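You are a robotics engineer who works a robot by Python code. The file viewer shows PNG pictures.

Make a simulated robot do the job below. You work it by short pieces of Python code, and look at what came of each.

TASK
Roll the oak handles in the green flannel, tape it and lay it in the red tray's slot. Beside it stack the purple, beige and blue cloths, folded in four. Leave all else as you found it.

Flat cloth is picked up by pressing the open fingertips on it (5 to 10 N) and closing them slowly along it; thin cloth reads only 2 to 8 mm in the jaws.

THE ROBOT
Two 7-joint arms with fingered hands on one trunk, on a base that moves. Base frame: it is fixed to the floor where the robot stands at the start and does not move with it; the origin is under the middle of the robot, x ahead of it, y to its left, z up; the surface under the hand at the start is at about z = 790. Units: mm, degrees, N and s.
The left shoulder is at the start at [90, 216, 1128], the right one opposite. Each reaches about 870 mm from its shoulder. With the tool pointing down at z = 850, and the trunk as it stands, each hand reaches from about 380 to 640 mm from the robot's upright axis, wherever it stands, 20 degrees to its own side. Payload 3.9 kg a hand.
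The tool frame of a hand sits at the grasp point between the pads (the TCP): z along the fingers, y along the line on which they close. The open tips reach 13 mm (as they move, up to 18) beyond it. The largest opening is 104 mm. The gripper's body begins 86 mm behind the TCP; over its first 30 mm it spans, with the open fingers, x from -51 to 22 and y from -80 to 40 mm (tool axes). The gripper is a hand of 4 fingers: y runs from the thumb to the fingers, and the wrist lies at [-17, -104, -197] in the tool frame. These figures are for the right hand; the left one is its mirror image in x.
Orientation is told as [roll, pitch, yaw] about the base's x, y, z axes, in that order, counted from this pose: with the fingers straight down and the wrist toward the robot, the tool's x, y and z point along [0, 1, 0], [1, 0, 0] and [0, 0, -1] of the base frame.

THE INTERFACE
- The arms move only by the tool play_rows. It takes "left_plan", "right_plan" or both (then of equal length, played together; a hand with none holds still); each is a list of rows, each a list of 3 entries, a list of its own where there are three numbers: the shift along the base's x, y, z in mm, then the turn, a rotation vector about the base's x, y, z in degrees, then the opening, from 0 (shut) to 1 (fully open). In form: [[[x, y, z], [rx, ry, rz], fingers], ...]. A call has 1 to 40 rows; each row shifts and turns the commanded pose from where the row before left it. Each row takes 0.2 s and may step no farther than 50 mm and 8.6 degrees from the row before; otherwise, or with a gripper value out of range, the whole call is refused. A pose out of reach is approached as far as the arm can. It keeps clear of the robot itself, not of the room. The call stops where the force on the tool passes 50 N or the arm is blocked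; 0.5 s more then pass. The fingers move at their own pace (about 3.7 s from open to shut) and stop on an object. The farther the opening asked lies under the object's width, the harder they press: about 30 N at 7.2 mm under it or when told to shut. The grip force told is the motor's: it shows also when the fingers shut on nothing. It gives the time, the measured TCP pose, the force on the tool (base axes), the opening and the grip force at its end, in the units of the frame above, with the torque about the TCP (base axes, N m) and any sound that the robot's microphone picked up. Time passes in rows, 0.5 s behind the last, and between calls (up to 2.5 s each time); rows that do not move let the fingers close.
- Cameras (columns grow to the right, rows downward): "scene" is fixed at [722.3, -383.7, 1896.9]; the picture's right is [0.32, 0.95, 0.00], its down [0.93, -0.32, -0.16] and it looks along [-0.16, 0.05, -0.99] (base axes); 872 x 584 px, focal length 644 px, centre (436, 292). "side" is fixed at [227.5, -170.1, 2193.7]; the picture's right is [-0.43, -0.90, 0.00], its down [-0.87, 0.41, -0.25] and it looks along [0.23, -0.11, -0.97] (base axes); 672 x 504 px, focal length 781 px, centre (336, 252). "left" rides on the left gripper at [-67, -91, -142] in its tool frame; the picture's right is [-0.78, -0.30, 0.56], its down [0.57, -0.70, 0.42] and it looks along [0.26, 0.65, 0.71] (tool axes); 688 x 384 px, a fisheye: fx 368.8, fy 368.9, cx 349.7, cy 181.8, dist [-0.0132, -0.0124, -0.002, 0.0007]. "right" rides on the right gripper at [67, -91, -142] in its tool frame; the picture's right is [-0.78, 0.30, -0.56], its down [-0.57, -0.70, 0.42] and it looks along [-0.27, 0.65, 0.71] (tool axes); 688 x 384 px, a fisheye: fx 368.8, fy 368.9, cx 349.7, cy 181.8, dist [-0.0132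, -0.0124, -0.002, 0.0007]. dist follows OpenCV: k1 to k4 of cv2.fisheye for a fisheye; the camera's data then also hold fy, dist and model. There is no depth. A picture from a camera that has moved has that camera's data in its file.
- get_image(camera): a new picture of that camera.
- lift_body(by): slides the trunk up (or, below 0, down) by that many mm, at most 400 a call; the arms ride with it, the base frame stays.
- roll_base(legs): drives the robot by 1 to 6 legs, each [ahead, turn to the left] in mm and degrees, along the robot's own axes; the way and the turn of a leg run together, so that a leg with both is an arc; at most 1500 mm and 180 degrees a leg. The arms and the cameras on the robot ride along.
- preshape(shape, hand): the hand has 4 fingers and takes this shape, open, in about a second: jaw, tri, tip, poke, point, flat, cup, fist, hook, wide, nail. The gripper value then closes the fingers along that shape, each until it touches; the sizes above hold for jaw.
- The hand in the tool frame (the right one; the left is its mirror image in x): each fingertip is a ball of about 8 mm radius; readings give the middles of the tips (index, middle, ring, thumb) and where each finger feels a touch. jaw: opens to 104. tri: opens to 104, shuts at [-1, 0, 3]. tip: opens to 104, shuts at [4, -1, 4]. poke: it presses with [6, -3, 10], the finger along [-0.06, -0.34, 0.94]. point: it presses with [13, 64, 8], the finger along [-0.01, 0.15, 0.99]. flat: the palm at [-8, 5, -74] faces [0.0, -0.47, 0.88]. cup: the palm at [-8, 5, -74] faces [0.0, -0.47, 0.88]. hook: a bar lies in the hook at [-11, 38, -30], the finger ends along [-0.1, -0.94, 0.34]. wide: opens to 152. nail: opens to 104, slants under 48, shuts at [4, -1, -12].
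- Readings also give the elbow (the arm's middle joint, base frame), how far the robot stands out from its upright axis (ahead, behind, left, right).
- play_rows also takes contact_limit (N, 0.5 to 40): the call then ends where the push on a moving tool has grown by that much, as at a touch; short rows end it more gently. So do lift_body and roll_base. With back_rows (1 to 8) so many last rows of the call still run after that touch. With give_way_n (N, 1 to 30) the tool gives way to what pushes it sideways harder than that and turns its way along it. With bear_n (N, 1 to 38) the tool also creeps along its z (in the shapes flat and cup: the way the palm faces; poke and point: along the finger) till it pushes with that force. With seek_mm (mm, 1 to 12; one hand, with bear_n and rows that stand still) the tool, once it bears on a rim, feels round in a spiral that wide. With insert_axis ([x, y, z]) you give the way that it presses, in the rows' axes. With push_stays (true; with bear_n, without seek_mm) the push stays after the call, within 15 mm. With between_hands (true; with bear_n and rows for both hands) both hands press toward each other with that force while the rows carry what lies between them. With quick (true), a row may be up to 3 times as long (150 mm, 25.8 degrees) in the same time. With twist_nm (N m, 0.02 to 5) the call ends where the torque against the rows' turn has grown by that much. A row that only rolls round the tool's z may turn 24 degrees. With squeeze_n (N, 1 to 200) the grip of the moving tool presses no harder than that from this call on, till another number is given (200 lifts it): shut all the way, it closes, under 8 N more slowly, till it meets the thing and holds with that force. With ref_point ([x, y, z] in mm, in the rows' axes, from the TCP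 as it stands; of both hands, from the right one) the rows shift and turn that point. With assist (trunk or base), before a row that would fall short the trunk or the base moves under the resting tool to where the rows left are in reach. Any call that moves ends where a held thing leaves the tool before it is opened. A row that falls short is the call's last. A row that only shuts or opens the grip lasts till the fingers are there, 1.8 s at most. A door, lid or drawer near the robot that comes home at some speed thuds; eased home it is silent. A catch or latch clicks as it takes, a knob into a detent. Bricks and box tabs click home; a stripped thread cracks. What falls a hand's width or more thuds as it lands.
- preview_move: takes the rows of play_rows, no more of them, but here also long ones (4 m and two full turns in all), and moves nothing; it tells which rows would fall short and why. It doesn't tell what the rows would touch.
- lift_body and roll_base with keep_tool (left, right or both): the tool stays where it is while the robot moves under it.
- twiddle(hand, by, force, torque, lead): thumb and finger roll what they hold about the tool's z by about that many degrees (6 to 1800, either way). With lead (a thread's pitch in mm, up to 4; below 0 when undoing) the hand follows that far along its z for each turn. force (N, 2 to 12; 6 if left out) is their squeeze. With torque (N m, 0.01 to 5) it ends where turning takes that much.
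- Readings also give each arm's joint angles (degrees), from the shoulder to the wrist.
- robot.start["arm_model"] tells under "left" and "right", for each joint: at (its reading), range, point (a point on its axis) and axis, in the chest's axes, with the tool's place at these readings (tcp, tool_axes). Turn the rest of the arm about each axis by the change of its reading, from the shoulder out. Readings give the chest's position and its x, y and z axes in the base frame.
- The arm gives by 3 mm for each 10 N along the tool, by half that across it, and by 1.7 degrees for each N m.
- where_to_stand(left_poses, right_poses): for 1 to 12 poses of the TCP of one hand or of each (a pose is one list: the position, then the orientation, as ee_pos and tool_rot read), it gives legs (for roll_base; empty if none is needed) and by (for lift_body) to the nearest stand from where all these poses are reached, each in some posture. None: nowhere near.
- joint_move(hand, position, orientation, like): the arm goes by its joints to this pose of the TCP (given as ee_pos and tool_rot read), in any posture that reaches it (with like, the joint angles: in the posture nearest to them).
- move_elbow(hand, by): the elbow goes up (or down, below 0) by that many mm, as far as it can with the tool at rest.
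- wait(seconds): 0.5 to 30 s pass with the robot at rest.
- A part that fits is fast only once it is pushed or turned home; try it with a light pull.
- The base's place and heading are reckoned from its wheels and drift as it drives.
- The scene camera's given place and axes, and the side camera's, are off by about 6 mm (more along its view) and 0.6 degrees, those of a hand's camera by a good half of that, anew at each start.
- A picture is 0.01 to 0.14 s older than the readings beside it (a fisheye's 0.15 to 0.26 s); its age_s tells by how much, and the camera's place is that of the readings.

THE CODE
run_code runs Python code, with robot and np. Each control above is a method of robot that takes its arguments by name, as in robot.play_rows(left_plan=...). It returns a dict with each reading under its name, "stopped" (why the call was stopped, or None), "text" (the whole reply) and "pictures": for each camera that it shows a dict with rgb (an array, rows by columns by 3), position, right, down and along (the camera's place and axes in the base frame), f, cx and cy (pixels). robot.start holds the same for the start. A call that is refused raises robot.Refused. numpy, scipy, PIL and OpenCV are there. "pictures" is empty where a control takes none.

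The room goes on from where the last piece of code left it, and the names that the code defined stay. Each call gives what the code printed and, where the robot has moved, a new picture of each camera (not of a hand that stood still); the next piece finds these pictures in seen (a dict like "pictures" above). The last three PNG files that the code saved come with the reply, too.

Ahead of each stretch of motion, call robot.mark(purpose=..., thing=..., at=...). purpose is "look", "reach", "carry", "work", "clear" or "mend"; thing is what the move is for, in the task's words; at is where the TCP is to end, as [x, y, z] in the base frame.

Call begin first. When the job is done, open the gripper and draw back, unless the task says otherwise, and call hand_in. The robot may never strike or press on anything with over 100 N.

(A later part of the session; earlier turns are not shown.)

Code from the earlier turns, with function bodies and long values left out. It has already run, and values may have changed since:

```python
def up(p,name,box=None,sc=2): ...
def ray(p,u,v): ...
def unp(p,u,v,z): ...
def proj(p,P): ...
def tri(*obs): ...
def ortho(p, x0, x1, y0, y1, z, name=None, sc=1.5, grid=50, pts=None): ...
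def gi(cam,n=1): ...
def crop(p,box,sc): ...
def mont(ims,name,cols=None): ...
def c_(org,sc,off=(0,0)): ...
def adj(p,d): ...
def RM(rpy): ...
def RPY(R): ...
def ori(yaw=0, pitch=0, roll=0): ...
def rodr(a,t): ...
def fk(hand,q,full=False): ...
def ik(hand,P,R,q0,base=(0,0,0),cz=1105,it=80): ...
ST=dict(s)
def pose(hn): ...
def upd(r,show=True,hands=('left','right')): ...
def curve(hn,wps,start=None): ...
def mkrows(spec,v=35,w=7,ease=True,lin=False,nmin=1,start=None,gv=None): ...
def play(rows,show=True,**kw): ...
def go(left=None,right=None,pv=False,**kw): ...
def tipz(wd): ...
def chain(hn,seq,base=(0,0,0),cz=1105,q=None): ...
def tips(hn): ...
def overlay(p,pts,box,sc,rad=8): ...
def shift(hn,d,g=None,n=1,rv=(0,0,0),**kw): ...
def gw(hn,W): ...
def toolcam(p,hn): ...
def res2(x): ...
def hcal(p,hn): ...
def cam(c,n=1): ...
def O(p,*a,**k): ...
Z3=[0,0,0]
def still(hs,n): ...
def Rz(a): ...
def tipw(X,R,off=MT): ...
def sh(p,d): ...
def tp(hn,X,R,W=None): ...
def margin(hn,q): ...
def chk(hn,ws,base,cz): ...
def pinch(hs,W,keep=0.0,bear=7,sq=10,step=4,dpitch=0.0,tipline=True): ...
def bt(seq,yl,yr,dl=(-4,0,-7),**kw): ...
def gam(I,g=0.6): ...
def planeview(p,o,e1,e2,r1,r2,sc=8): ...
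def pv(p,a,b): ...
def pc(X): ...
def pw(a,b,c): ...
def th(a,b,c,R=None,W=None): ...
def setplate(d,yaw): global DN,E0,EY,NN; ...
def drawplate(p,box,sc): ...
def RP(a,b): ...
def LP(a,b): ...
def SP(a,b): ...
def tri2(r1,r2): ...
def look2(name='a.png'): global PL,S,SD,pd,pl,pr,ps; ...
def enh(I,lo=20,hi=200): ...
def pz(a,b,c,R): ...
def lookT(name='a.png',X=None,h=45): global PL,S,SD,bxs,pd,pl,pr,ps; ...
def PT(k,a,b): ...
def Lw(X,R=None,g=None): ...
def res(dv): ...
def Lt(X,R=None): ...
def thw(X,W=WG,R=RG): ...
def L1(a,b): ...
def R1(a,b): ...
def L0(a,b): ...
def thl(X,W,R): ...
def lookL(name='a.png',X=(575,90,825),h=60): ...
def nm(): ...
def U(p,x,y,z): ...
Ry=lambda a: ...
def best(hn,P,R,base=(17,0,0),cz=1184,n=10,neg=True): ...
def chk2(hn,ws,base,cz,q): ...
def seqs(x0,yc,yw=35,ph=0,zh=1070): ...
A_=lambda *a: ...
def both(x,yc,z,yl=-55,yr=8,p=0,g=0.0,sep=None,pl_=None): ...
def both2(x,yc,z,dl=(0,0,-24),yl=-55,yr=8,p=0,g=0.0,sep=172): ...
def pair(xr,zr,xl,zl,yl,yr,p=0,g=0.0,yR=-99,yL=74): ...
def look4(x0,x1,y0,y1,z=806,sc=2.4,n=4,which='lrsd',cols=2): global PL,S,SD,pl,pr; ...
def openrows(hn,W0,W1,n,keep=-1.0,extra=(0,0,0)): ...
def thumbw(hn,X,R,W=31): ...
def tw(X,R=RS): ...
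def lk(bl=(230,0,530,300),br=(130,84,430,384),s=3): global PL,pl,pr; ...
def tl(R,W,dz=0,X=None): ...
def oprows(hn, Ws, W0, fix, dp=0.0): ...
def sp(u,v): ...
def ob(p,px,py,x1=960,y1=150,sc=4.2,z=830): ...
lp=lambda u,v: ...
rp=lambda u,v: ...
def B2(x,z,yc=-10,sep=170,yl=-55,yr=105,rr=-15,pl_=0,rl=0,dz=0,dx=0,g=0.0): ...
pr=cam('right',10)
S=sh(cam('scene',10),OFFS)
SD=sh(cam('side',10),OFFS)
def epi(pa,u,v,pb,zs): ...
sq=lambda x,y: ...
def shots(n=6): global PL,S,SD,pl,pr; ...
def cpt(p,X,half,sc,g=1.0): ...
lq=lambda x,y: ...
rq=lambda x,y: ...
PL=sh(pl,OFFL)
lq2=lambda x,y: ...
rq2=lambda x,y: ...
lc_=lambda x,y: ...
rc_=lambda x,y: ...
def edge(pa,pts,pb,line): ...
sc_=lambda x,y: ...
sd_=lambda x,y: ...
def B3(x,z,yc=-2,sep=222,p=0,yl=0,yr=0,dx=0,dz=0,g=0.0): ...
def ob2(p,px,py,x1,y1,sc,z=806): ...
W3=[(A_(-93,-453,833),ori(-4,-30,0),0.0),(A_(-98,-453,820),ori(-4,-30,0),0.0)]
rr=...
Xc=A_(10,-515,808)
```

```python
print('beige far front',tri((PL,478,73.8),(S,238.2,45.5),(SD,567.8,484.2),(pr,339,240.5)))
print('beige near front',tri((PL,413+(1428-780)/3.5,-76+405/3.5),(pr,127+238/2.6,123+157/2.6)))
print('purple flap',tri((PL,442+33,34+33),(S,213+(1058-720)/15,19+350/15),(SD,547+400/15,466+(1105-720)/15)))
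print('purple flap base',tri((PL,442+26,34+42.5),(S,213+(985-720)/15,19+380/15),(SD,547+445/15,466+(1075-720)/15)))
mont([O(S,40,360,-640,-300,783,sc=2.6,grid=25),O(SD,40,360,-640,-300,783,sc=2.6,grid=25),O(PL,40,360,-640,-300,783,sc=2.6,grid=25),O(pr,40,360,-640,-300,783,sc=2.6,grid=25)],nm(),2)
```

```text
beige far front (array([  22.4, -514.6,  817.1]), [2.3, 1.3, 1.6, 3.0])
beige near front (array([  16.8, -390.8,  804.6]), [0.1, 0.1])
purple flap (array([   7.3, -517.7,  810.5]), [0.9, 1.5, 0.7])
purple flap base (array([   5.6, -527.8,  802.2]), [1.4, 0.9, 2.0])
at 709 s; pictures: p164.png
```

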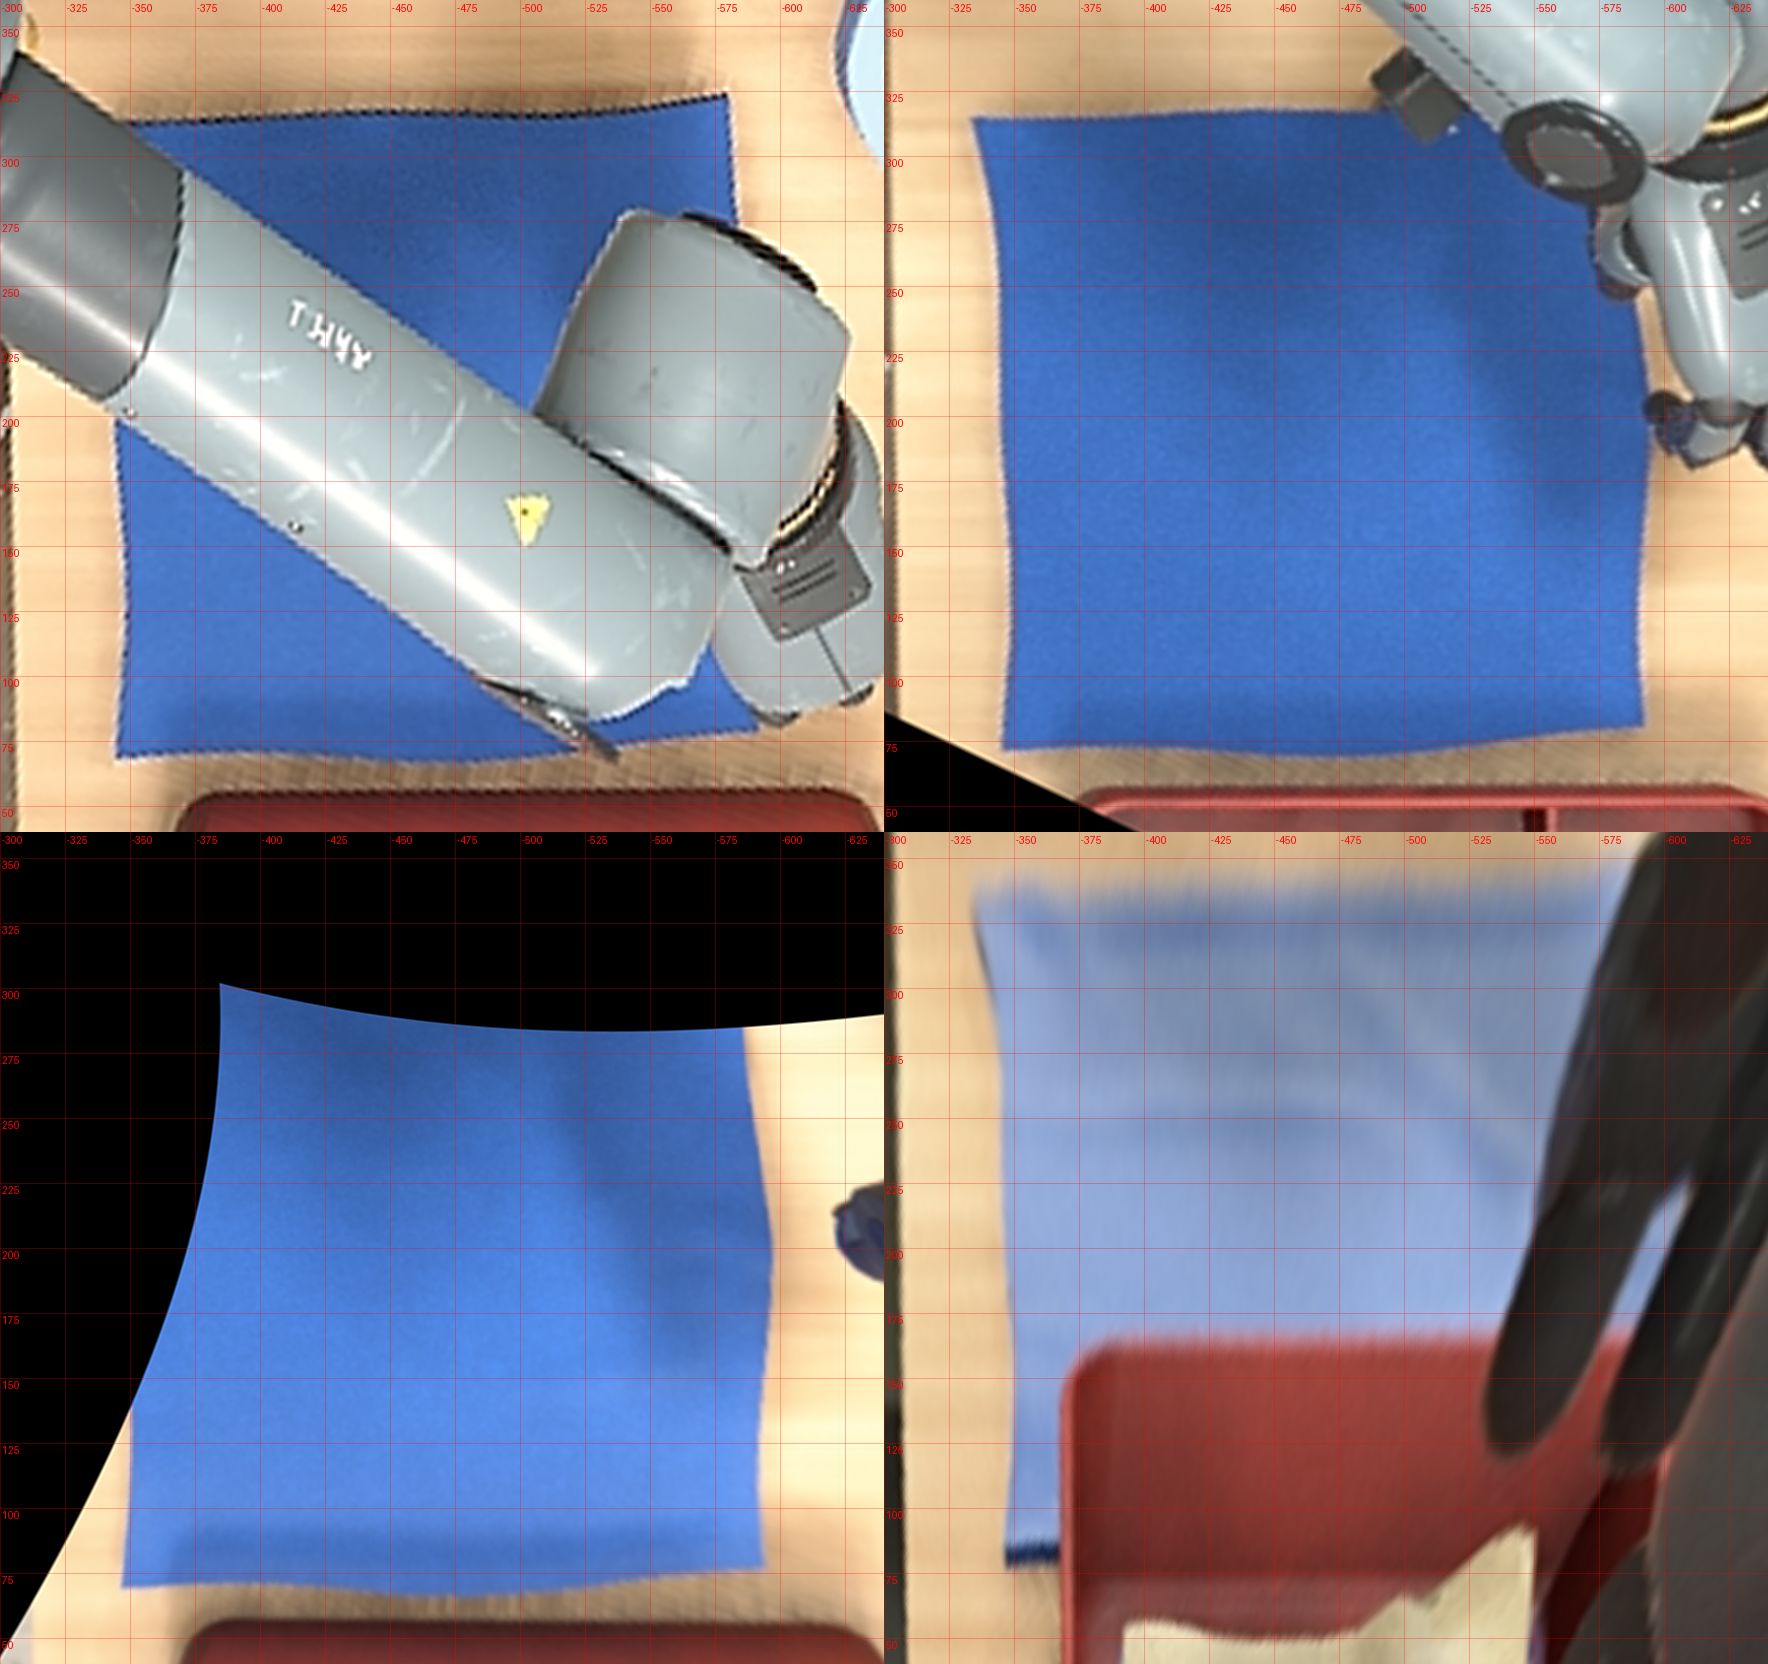

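```python
print([j['range'] for j in robot.start['arm_model']['right']['joints']] if 'joints' in robot.start['arm_model']['right'] else robot.start['arm_model']['right'].keys())
PRk=[(A_(112,-468,797),ori(-90,0,0)),(A_(112,-468,935),ori(-90,15,0)),(A_(112,-370,915),ori(-90,25,0)),(A_(112,-535,803),ori(-90,25,0)),(A_(195,-470,798),ori(0,0,0)),(A_(195,-470,950),ori(0,0,0)),(A_(-42,-335,935),ori(-90,20,0)),(A_(-42,-508,830),ori(-90,22,0))]
PLk=[(A_(284,-462,797),ori(-90,0,0)),(A_(284,-462,935),ori(-90,15,0)),(A_(284,-364,915),ori(-90,25,0)),(A_(284,-529,803),ori(-90,25,0))]
for base in [(0,100,-90),(0,130,-90),(-19,98,-68),(-10,100,-78),(-19,120,-72)]:
    for cz in (1184,1110):
        print(base,cz)
        print('  R',chk2('right',PRk,base,cz,[62,35,-65,75,50,-65,46]))
        print('  L',chk2('left',PLk,base,cz,[62,40,-78,90,45,-62,66]))
```

```text
dict_keys(['at', 'range', 'point', 'axis', 'slides', 'tcp', 'tool_axes'])
(0, 100, -90) 1184
  R ['e0 m37 j6 -76', 'e0 m33 j6 -82', 'e0 m37 j6 -78', 'e0 m16 j6 -65', 'e0 m26 j6 -51', 'e0 m36 j6 -62', 'e0 m10 j6 -83', 'e0 m46 j6 -69']
  L ['e0 m32 j6 -43', 'e0 m28 j6 -64', 'e0 m15 j6 -67', 'e0 m51 j6 -64']
(0, 100, -90) 1110
  R ['e0 m33 j6 -82', 'e0 m33 j6 -82', 'e0 m36 j6 -79', 'e0 m29 j6 -72', 'e0 m33 j6 -55', 'e0 m39 j6 -67', 'e0 m9 j6 -82', 'e0 m43 j6 -72']
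  L ['e0 m24 j6 -47', 'e0 m27 j6 -70', 'e0 m13 j6 -73', 'e0 m46 j6 -69']
(0, 130, -90) 1184
  R ['e0 m35 j6 -72', 'e0 m34 j6 -81', 'e0 m36 j6 -79', 'e30 m18 j6 -63', 'e1 m12 j6 -55', 'e0 m31 j6 -63', 'e0 m16 j6 -81', 'e0 m47 j6 -68']
  L ['e0 m38 j6 -43', 'e0 m35 j6 -65', 'e0 m21 j6 -68', 'e0 m51 j6 -64']
(0, 130, -90) 1110
  R ['e0 m37 j6 -78', 'e0 m33 j6 -82', 'e0 m36 j6 -79', 'e11 m20 j6 -69', 'e0 m27 j6 -57', 'e0 m34 j6 -69', 'e0 m15 j6 -82', 'e0 m44 j6 -71']
  L ['e0 m30 j6 -48', 'e0 m34 j6 -71', 'e0 m20 j6 -74', 'e0 m45 j6 -70']
(-19, 98, -68) 1184
  R ['e0 m31 j6 -84', 'e0 m29 j6 -86', 'e0 m22 j6 -81', 'e0 m46 j6 -69', 'e0 m58 j6 -40', 'e0 m47 j6 -55', 'e105 m2 j6 -85', 'e0 m36 j6 -71']
  L ['e0 m51 j6 -47', 'e0 m47 j6 -68', 'e0 m34 j6 -72', 'e0 m20 j6 -63']
(-19, 98, -68) 1110
  R ['e0 m26 j6 -89', 'e0 m30 j6 -85', 'e0 m20 j6 -81', 'e0 m43 j6 -72', 'e0 m51 j6 -45', 'e0 m46 j6 -61', 'e122 m2 j6 -85', 'e0 m31 j6 -75']
  L ['e0 m43 j6 -53', 'e0 m43 j6 -72', 'e0 m33 j6 -76', 'e0 m43 j6 -70']
(-10, 100, -78) 1184
  R ['e0 m34 j6 -81', 'e0 m30 j6 -85', 'e0 m31 j6 -80', 'e0 m46 j6 -69', 'e0 m47 j6 -46', 'e0 m55 j6 -59', 'e8 m2 j6 -85', 'e0 m45 j6 -70']
  L ['e0 m42 j6 -46', 'e0 m40 j6 -67', 'e0 m25 j6 -71', 'e0 m50 j6 -65']
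(-10, 100, -78) 1110
  R ['e0 m29 j6 -86', 'e0 m31 j6 -84', 'e0 m29 j6 -79', 'e0 m43 j6 -72', 'e0 m53 j6 -50', 'e0 m51 j6 -64', 'e28 m2 j6 -85', 'e0 m40 j6 -73']
  L ['e0 m34 j6 -52', 'e0 m39 j6 -72', 'e0 m23 j6 -76', 'e0 m45 j6 -70']
(-19, 120, -72) 1184
  R ['e0 m35 j6 -80', 'e0 m31 j6 -84', 'e0 m30 j6 -80', 'e0 m46 j6 -69', 'e0 m54 j6 -45', 'e0 m56 j6 -59', 'e13 m2 j6 -84', 'e0 m45 j6 -70']
  L ['e0 m53 j6 -46', 'e0 m47 j6 -68', 'e0 m36 j6 -72', 'e7 m13 j6 -61']
(-19, 120, -72) 1110
  R ['e0 m29 j6 -86', 'e0 m31 j6 -84', 'e0 m28 j6 -80', 'e0 m43 j6 -72', 'e0 m60 j6 -49', 'e0 m51 j6 -64', 'e32 m2 j6 -85', 'e0 m40 j6 -73']
  L ['e0 m44 j6 -52', 'e0 m43 j6 -72', 'e0 m34 j6 -76', 'e0 m40 j6 -70']
at 709 s; pictures: none, as the robot has not moved
```

```python
robot.mark(purpose="reach",thing="blue cloth",at=[112,-469,797])
r=robot.roll_base(legs=[[-100,0]]);upd(r)
gR=gw('right',44);gL=gw('left',44)
WR=[(A_(-50,-400,905),ori(-35,-18,0),gR),(A_(75,-460,885),ori(-75,-4,0),gR),(A_(112,-469,835),ori(-87,0,0),gR)]
WL=[(A_(265,-455,900),ori(-128,-5,0),gL),(A_(288,-459,875),ori(-97,-1,0),gL),(A_(289,-460,833),ori(-87,0,0),gL)]
go(left=WL,right=WR,v=24,w=8,pv=True)
```

```text
t 710.6 stopped: None base [7.8, 99.0, -90.2] chest z 1182.6
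  left [228.3, -459.1, 906.5] [0.2, -8.2, -152.7] F [-0.1, 0.0, -0.4] w 30.8 gf 0.0 elb [491.9, -104.0, 1179.1] q [46, 82, -55, 110, 112, -40, -39]
  right [-126.0, -353.0, 891.8] [-0.1, -30.0, -3.9] F [0.1, 0.7, -0.5] w 30.1 gf 0.0 elb [-476.0, -50.9, 1072.9] q [15, 67, -26, 116, 127, -53, -71]
15 rows: every row is in reach
left fingertips at the last pose, as now bent (base frame): [[281.0, -485.0, 828.0], [301.0, -484.0, 828.0], [321.0, -483.0, 832.0], [288.0, -437.0, 829.0]]
right fingertips at the last pose, as now bent (base frame): [[122.0, -493.0, 830.0], [102.0, -494.0, 830.0], [81.0, -496.0, 834.0], [111.0, -446.0, 831.0]]
at 711 s; pictures: scene, right, left, side
```

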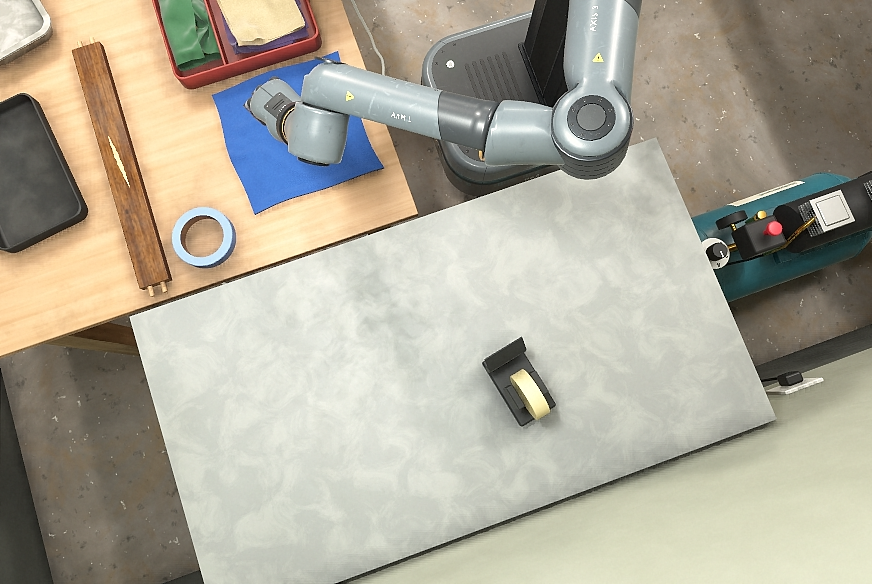

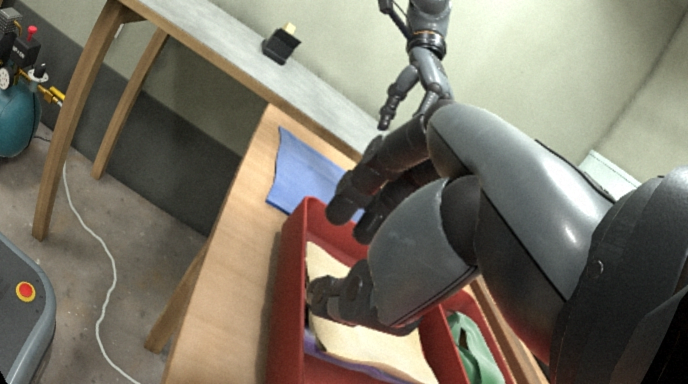

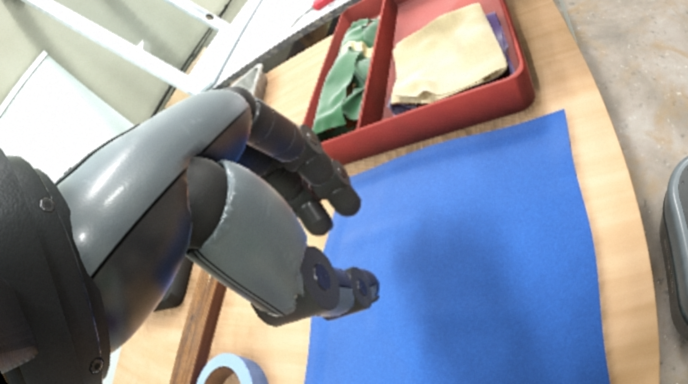

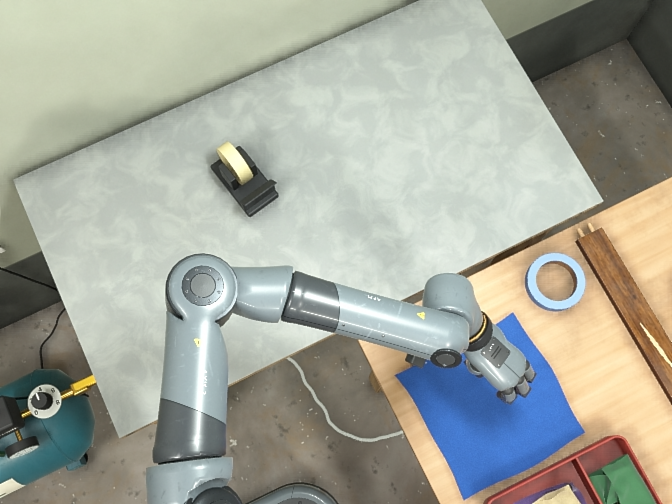

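```python
r=go(left=WL,right=WR,v=24,w=8)
look4(30,370,-640,-300,z=783,sc=2.6,n=6)
print(tips('left'),tips('right'))
```

```text
t 714.1 stopped: None base [7.8, 99.0, -90.2] chest z 1182.3
  left [288.7, -461.4, 832.0] [-0.1, 0.1, -86.9] F [-0.2, 0.3, -0.1] w 43.5 gf 0.0 elb [494.0, -84.0, 1133.1] q [33, 78, -61, 117, 30, -50, 72]
  right [112.1, -469.6, 834.4] [0.1, 0.1, -87.3] F [0.0, 0.3, 0.1] w 43.7 gf 0.0 elb [-208.2, -192.1, 984.0] q [44, 9, -61, 86, 8, -82, 70]
   | left joints allow a turn about the tool's z of: [40.0, -30.0]
   | right joints allow a turn about the tool's z of: [30.0, -130.0]
[[ 281.60557627 -491.42006378  827.66353571]
 [ 300.68318607 -490.48712028  827.73002515]
 [ 322.55249185 -489.20897498  831.39196578]
 [ 287.51860138 -430.41457819  829.75323952]] [[ 123.02745487 -499.51215208  830.76353358]
 [ 102.31748852 -499.78796929  830.72862707]
 [  80.97835466 -501.70082214  833.88969655]
 [ 110.92079914 -438.11540905  831.45551058]]
at 714 s; pictures: scene, right, left, side, p165.png
```

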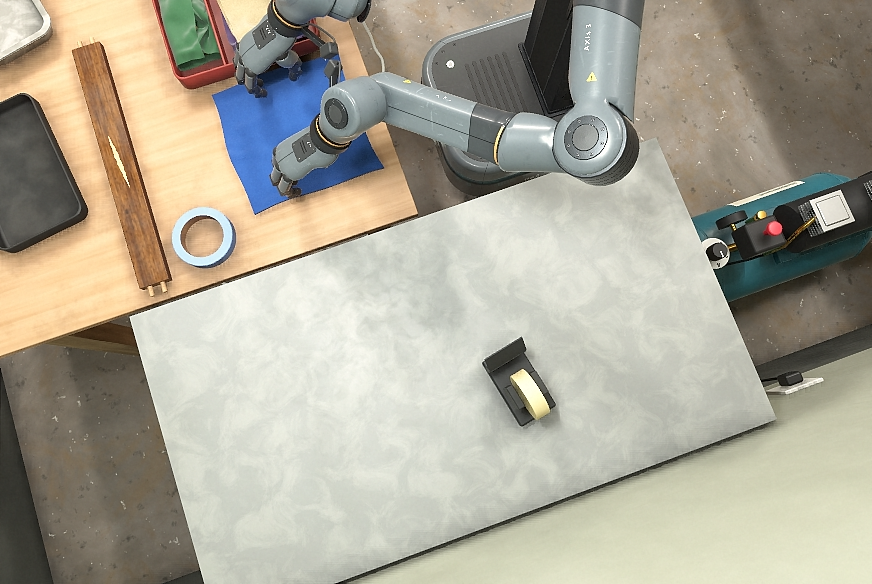

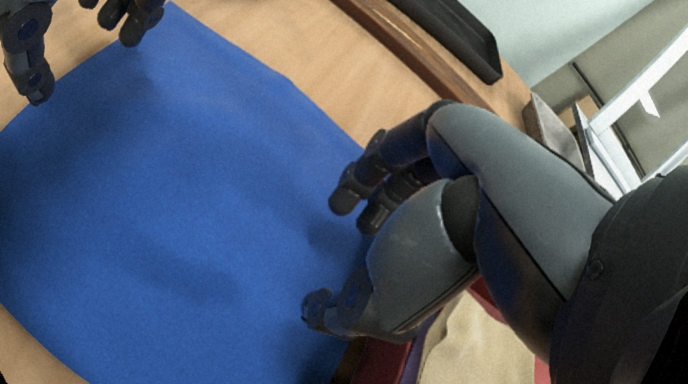

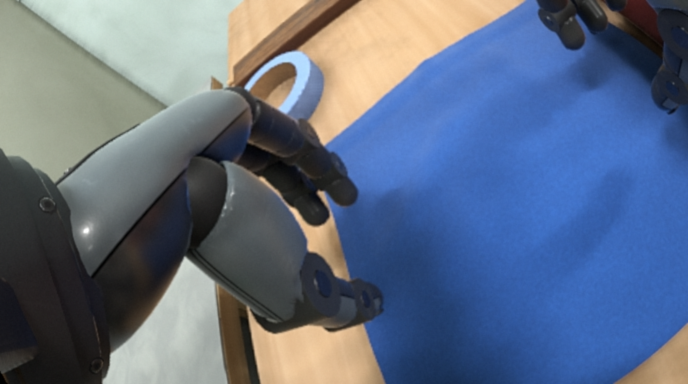

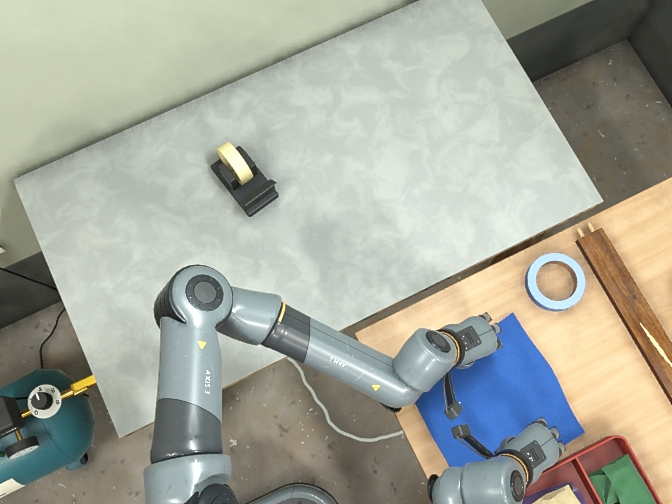

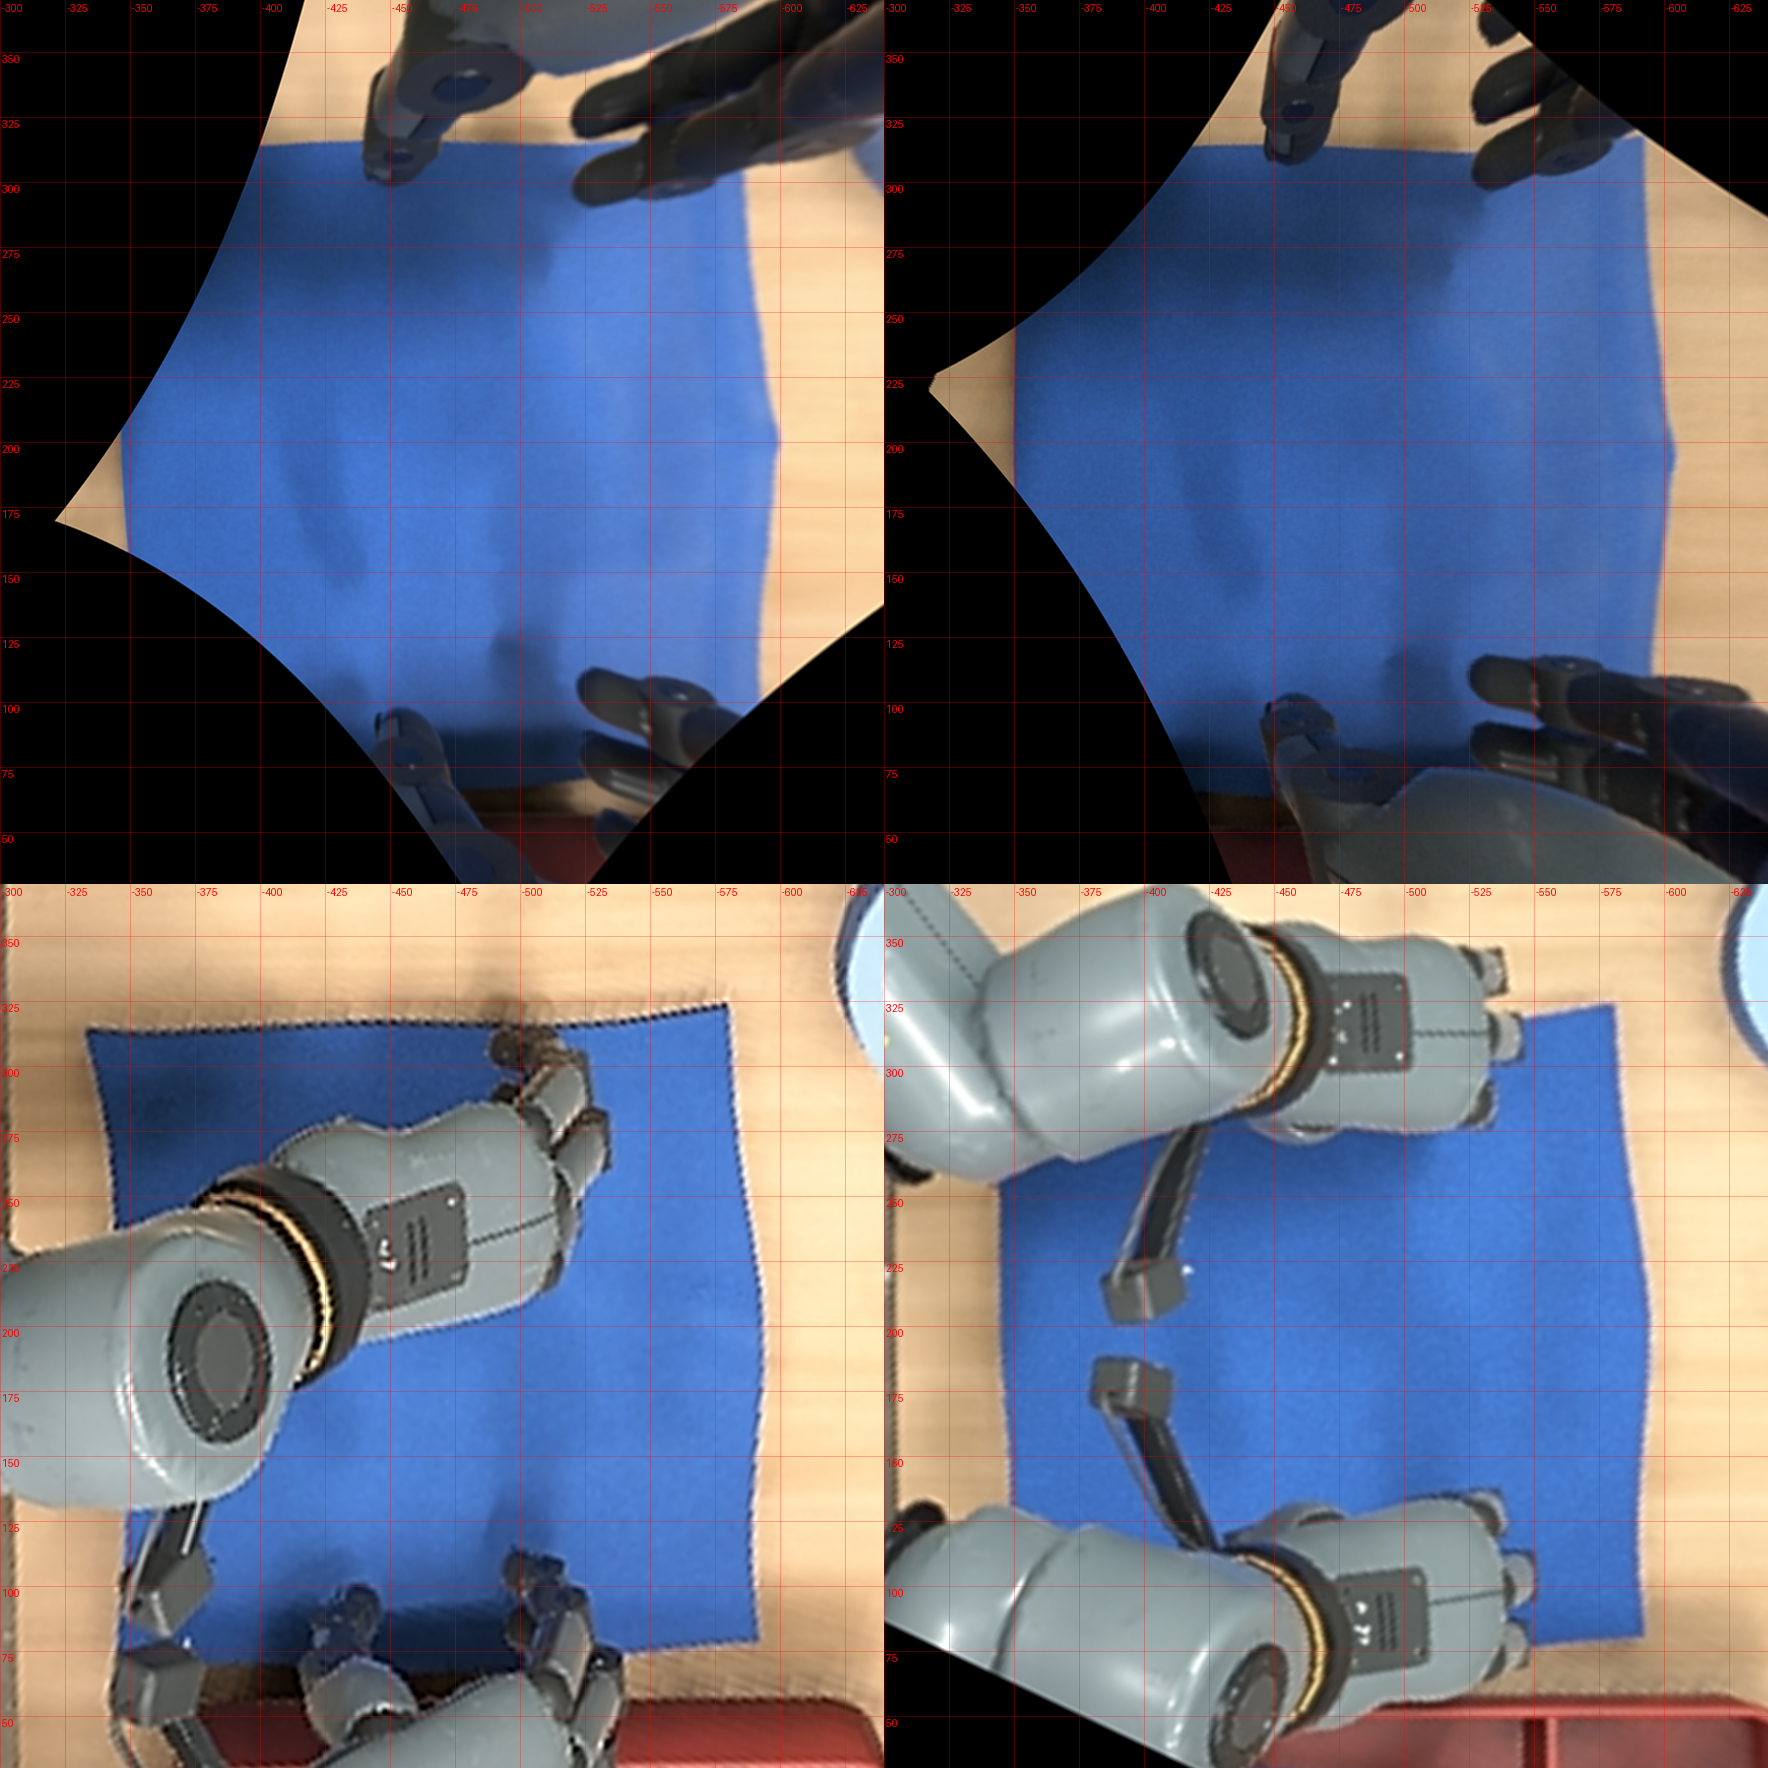

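```python
OFFS=A_(2,-10,4);OFFL=A_(-1,-5,2)
r=go(left=[(A_(289,-461,803),ori(-87,0,0),gL)],right=[(A_(112,-474,805),ori(-87,0,0),gR)],v=10)
r=play(still(['left','right'],7),bear_n=7)
```

```text
t 715.5 stopped: None base [7.8, 99.0, -90.2] chest z 1182.3
  left [288.8, -460.5, 803.1] [-0.2, 0.1, -87.0] F [-0.2, 0.2, -0.2] w 43.5 gf 0.1 elb [490.1, -85.2, 1115.2] q [31, 75, -62, 113, 26, -48, 73]
  right [112.3, -474.5, 804.9] [0.0, 0.1, -86.7] F [-0.1, 0.3, 0.0] w 43.7 gf 0.1 elb [-205.9, -188.1, 979.9] q [43, 8, -62, 81, 7, -77, 70]
   | left joints allow a turn about the tool's z of: [30.0, -30.0]
   | right joints allow a turn about the tool's z of: [30.0, -120.0]
t 717.4 stopped: None base [7.8, 99.0, -90.2] chest z 1182.5
  left [289.2, -461.1, 795.7] [0.0, -0.4, -86.9] F [0.4, 0.4, 6.7] w 43.9 gf 0.1 elb [488.3, -85.0, 1109.0] q [30, 74, -62, 112, 24, -47, 74]
  right [112.5, -474.3, 799.1] [0.2, -0.4, -86.7] F [-1.0, -0.6, 8.3] w 43.5 gf 0.0 elb [-204.9, -186.1, 977.8] q [43, 8, -63, 80, 6, -76, 71]
   | left_mean force: [0.04, 0.12, 4.19]
   | right_mean force: [-0.25, -0.28, 4.68]
   | left joints allow a turn about the tool's z of: [30.0, -30.0]
   | right joints allow a turn about the tool's z of: [30.0, -120.0]
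at 717 s; pictures: scene, right, left, side
```

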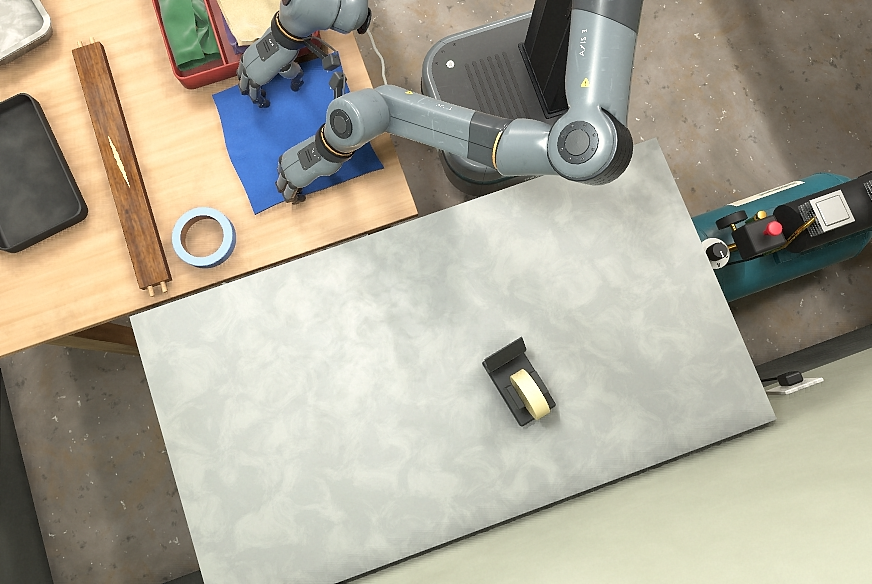

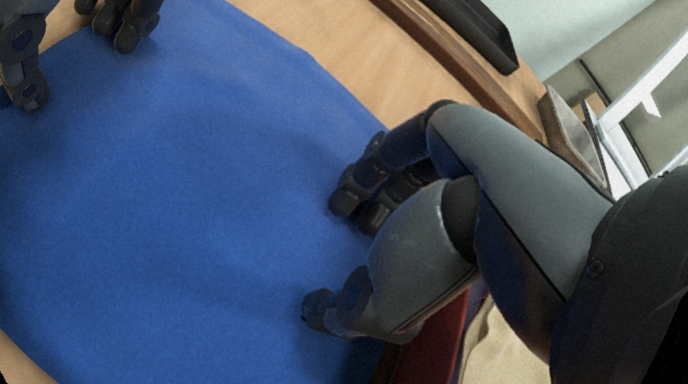

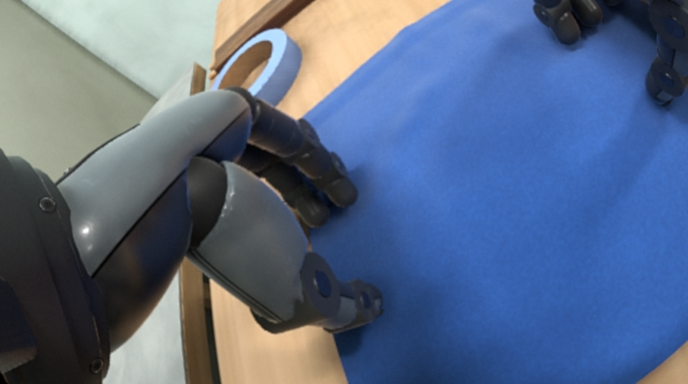

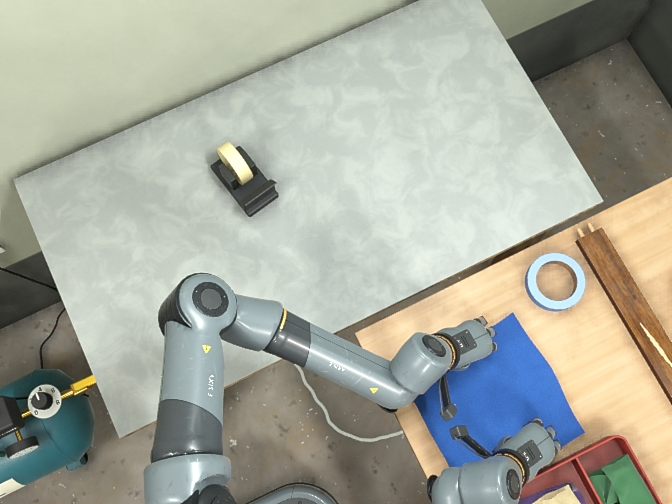

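```python
robot.mark(purpose="work",thing="blue cloth (pinch its middle line)",at=[112,-480,798])
r=pinch(['left','right'],44,keep=0.3,sq=19,bear=7,tipline=False)
look4(30,370,-640,-300,z=786,sc=2.6,n=6)
print(ST['left_fingertips'],ST['right_fingertips'])
```

```text
t 722.1 stopped: None base [7.8, 99.0, -90.2] chest z 1182.4
  left [288.4, -466.6, 795.2] [0.0, -0.4, -87.1] F [-1.0, 1.2, 7.2] w 8.1 gf 19.0 elb [485.9, -88.9, 1106.0] q [31, 73, -62, 111, 25, -47, 73]
  right [113.1, -479.7, 798.6] [0.3, -0.4, -86.5] F [1.3, 1.1, 7.5] w 10.8 gf 19.4 elb [-202.9, -188.0, 980.1] q [43, 7, -62, 79, 7, -75, 70]
   | left_mean force: [-0.85, 1.02, 7.71]
   | right_mean force: [1.08, 1.41, 7.08]
   | left joints allow a turn about the tool's z of: [30.0, -30.0]
   | right joints allow a turn about the tool's z of: [30.0, -110.0]
[[-8.8, 12.2, 3.9], [10.7, 11.6, 2.9], [29.7, 7.4, 0.1], [-0.9, -4.5, 0.1]] [[8.1, 12.1, 3.0], [-11.2, 13.2, 2.6], [-30.1, 8.5, -0.4], [0.8, -5.0, -0.3]]
at 722 s; pictures: scene, right, left, side, p166.png
```

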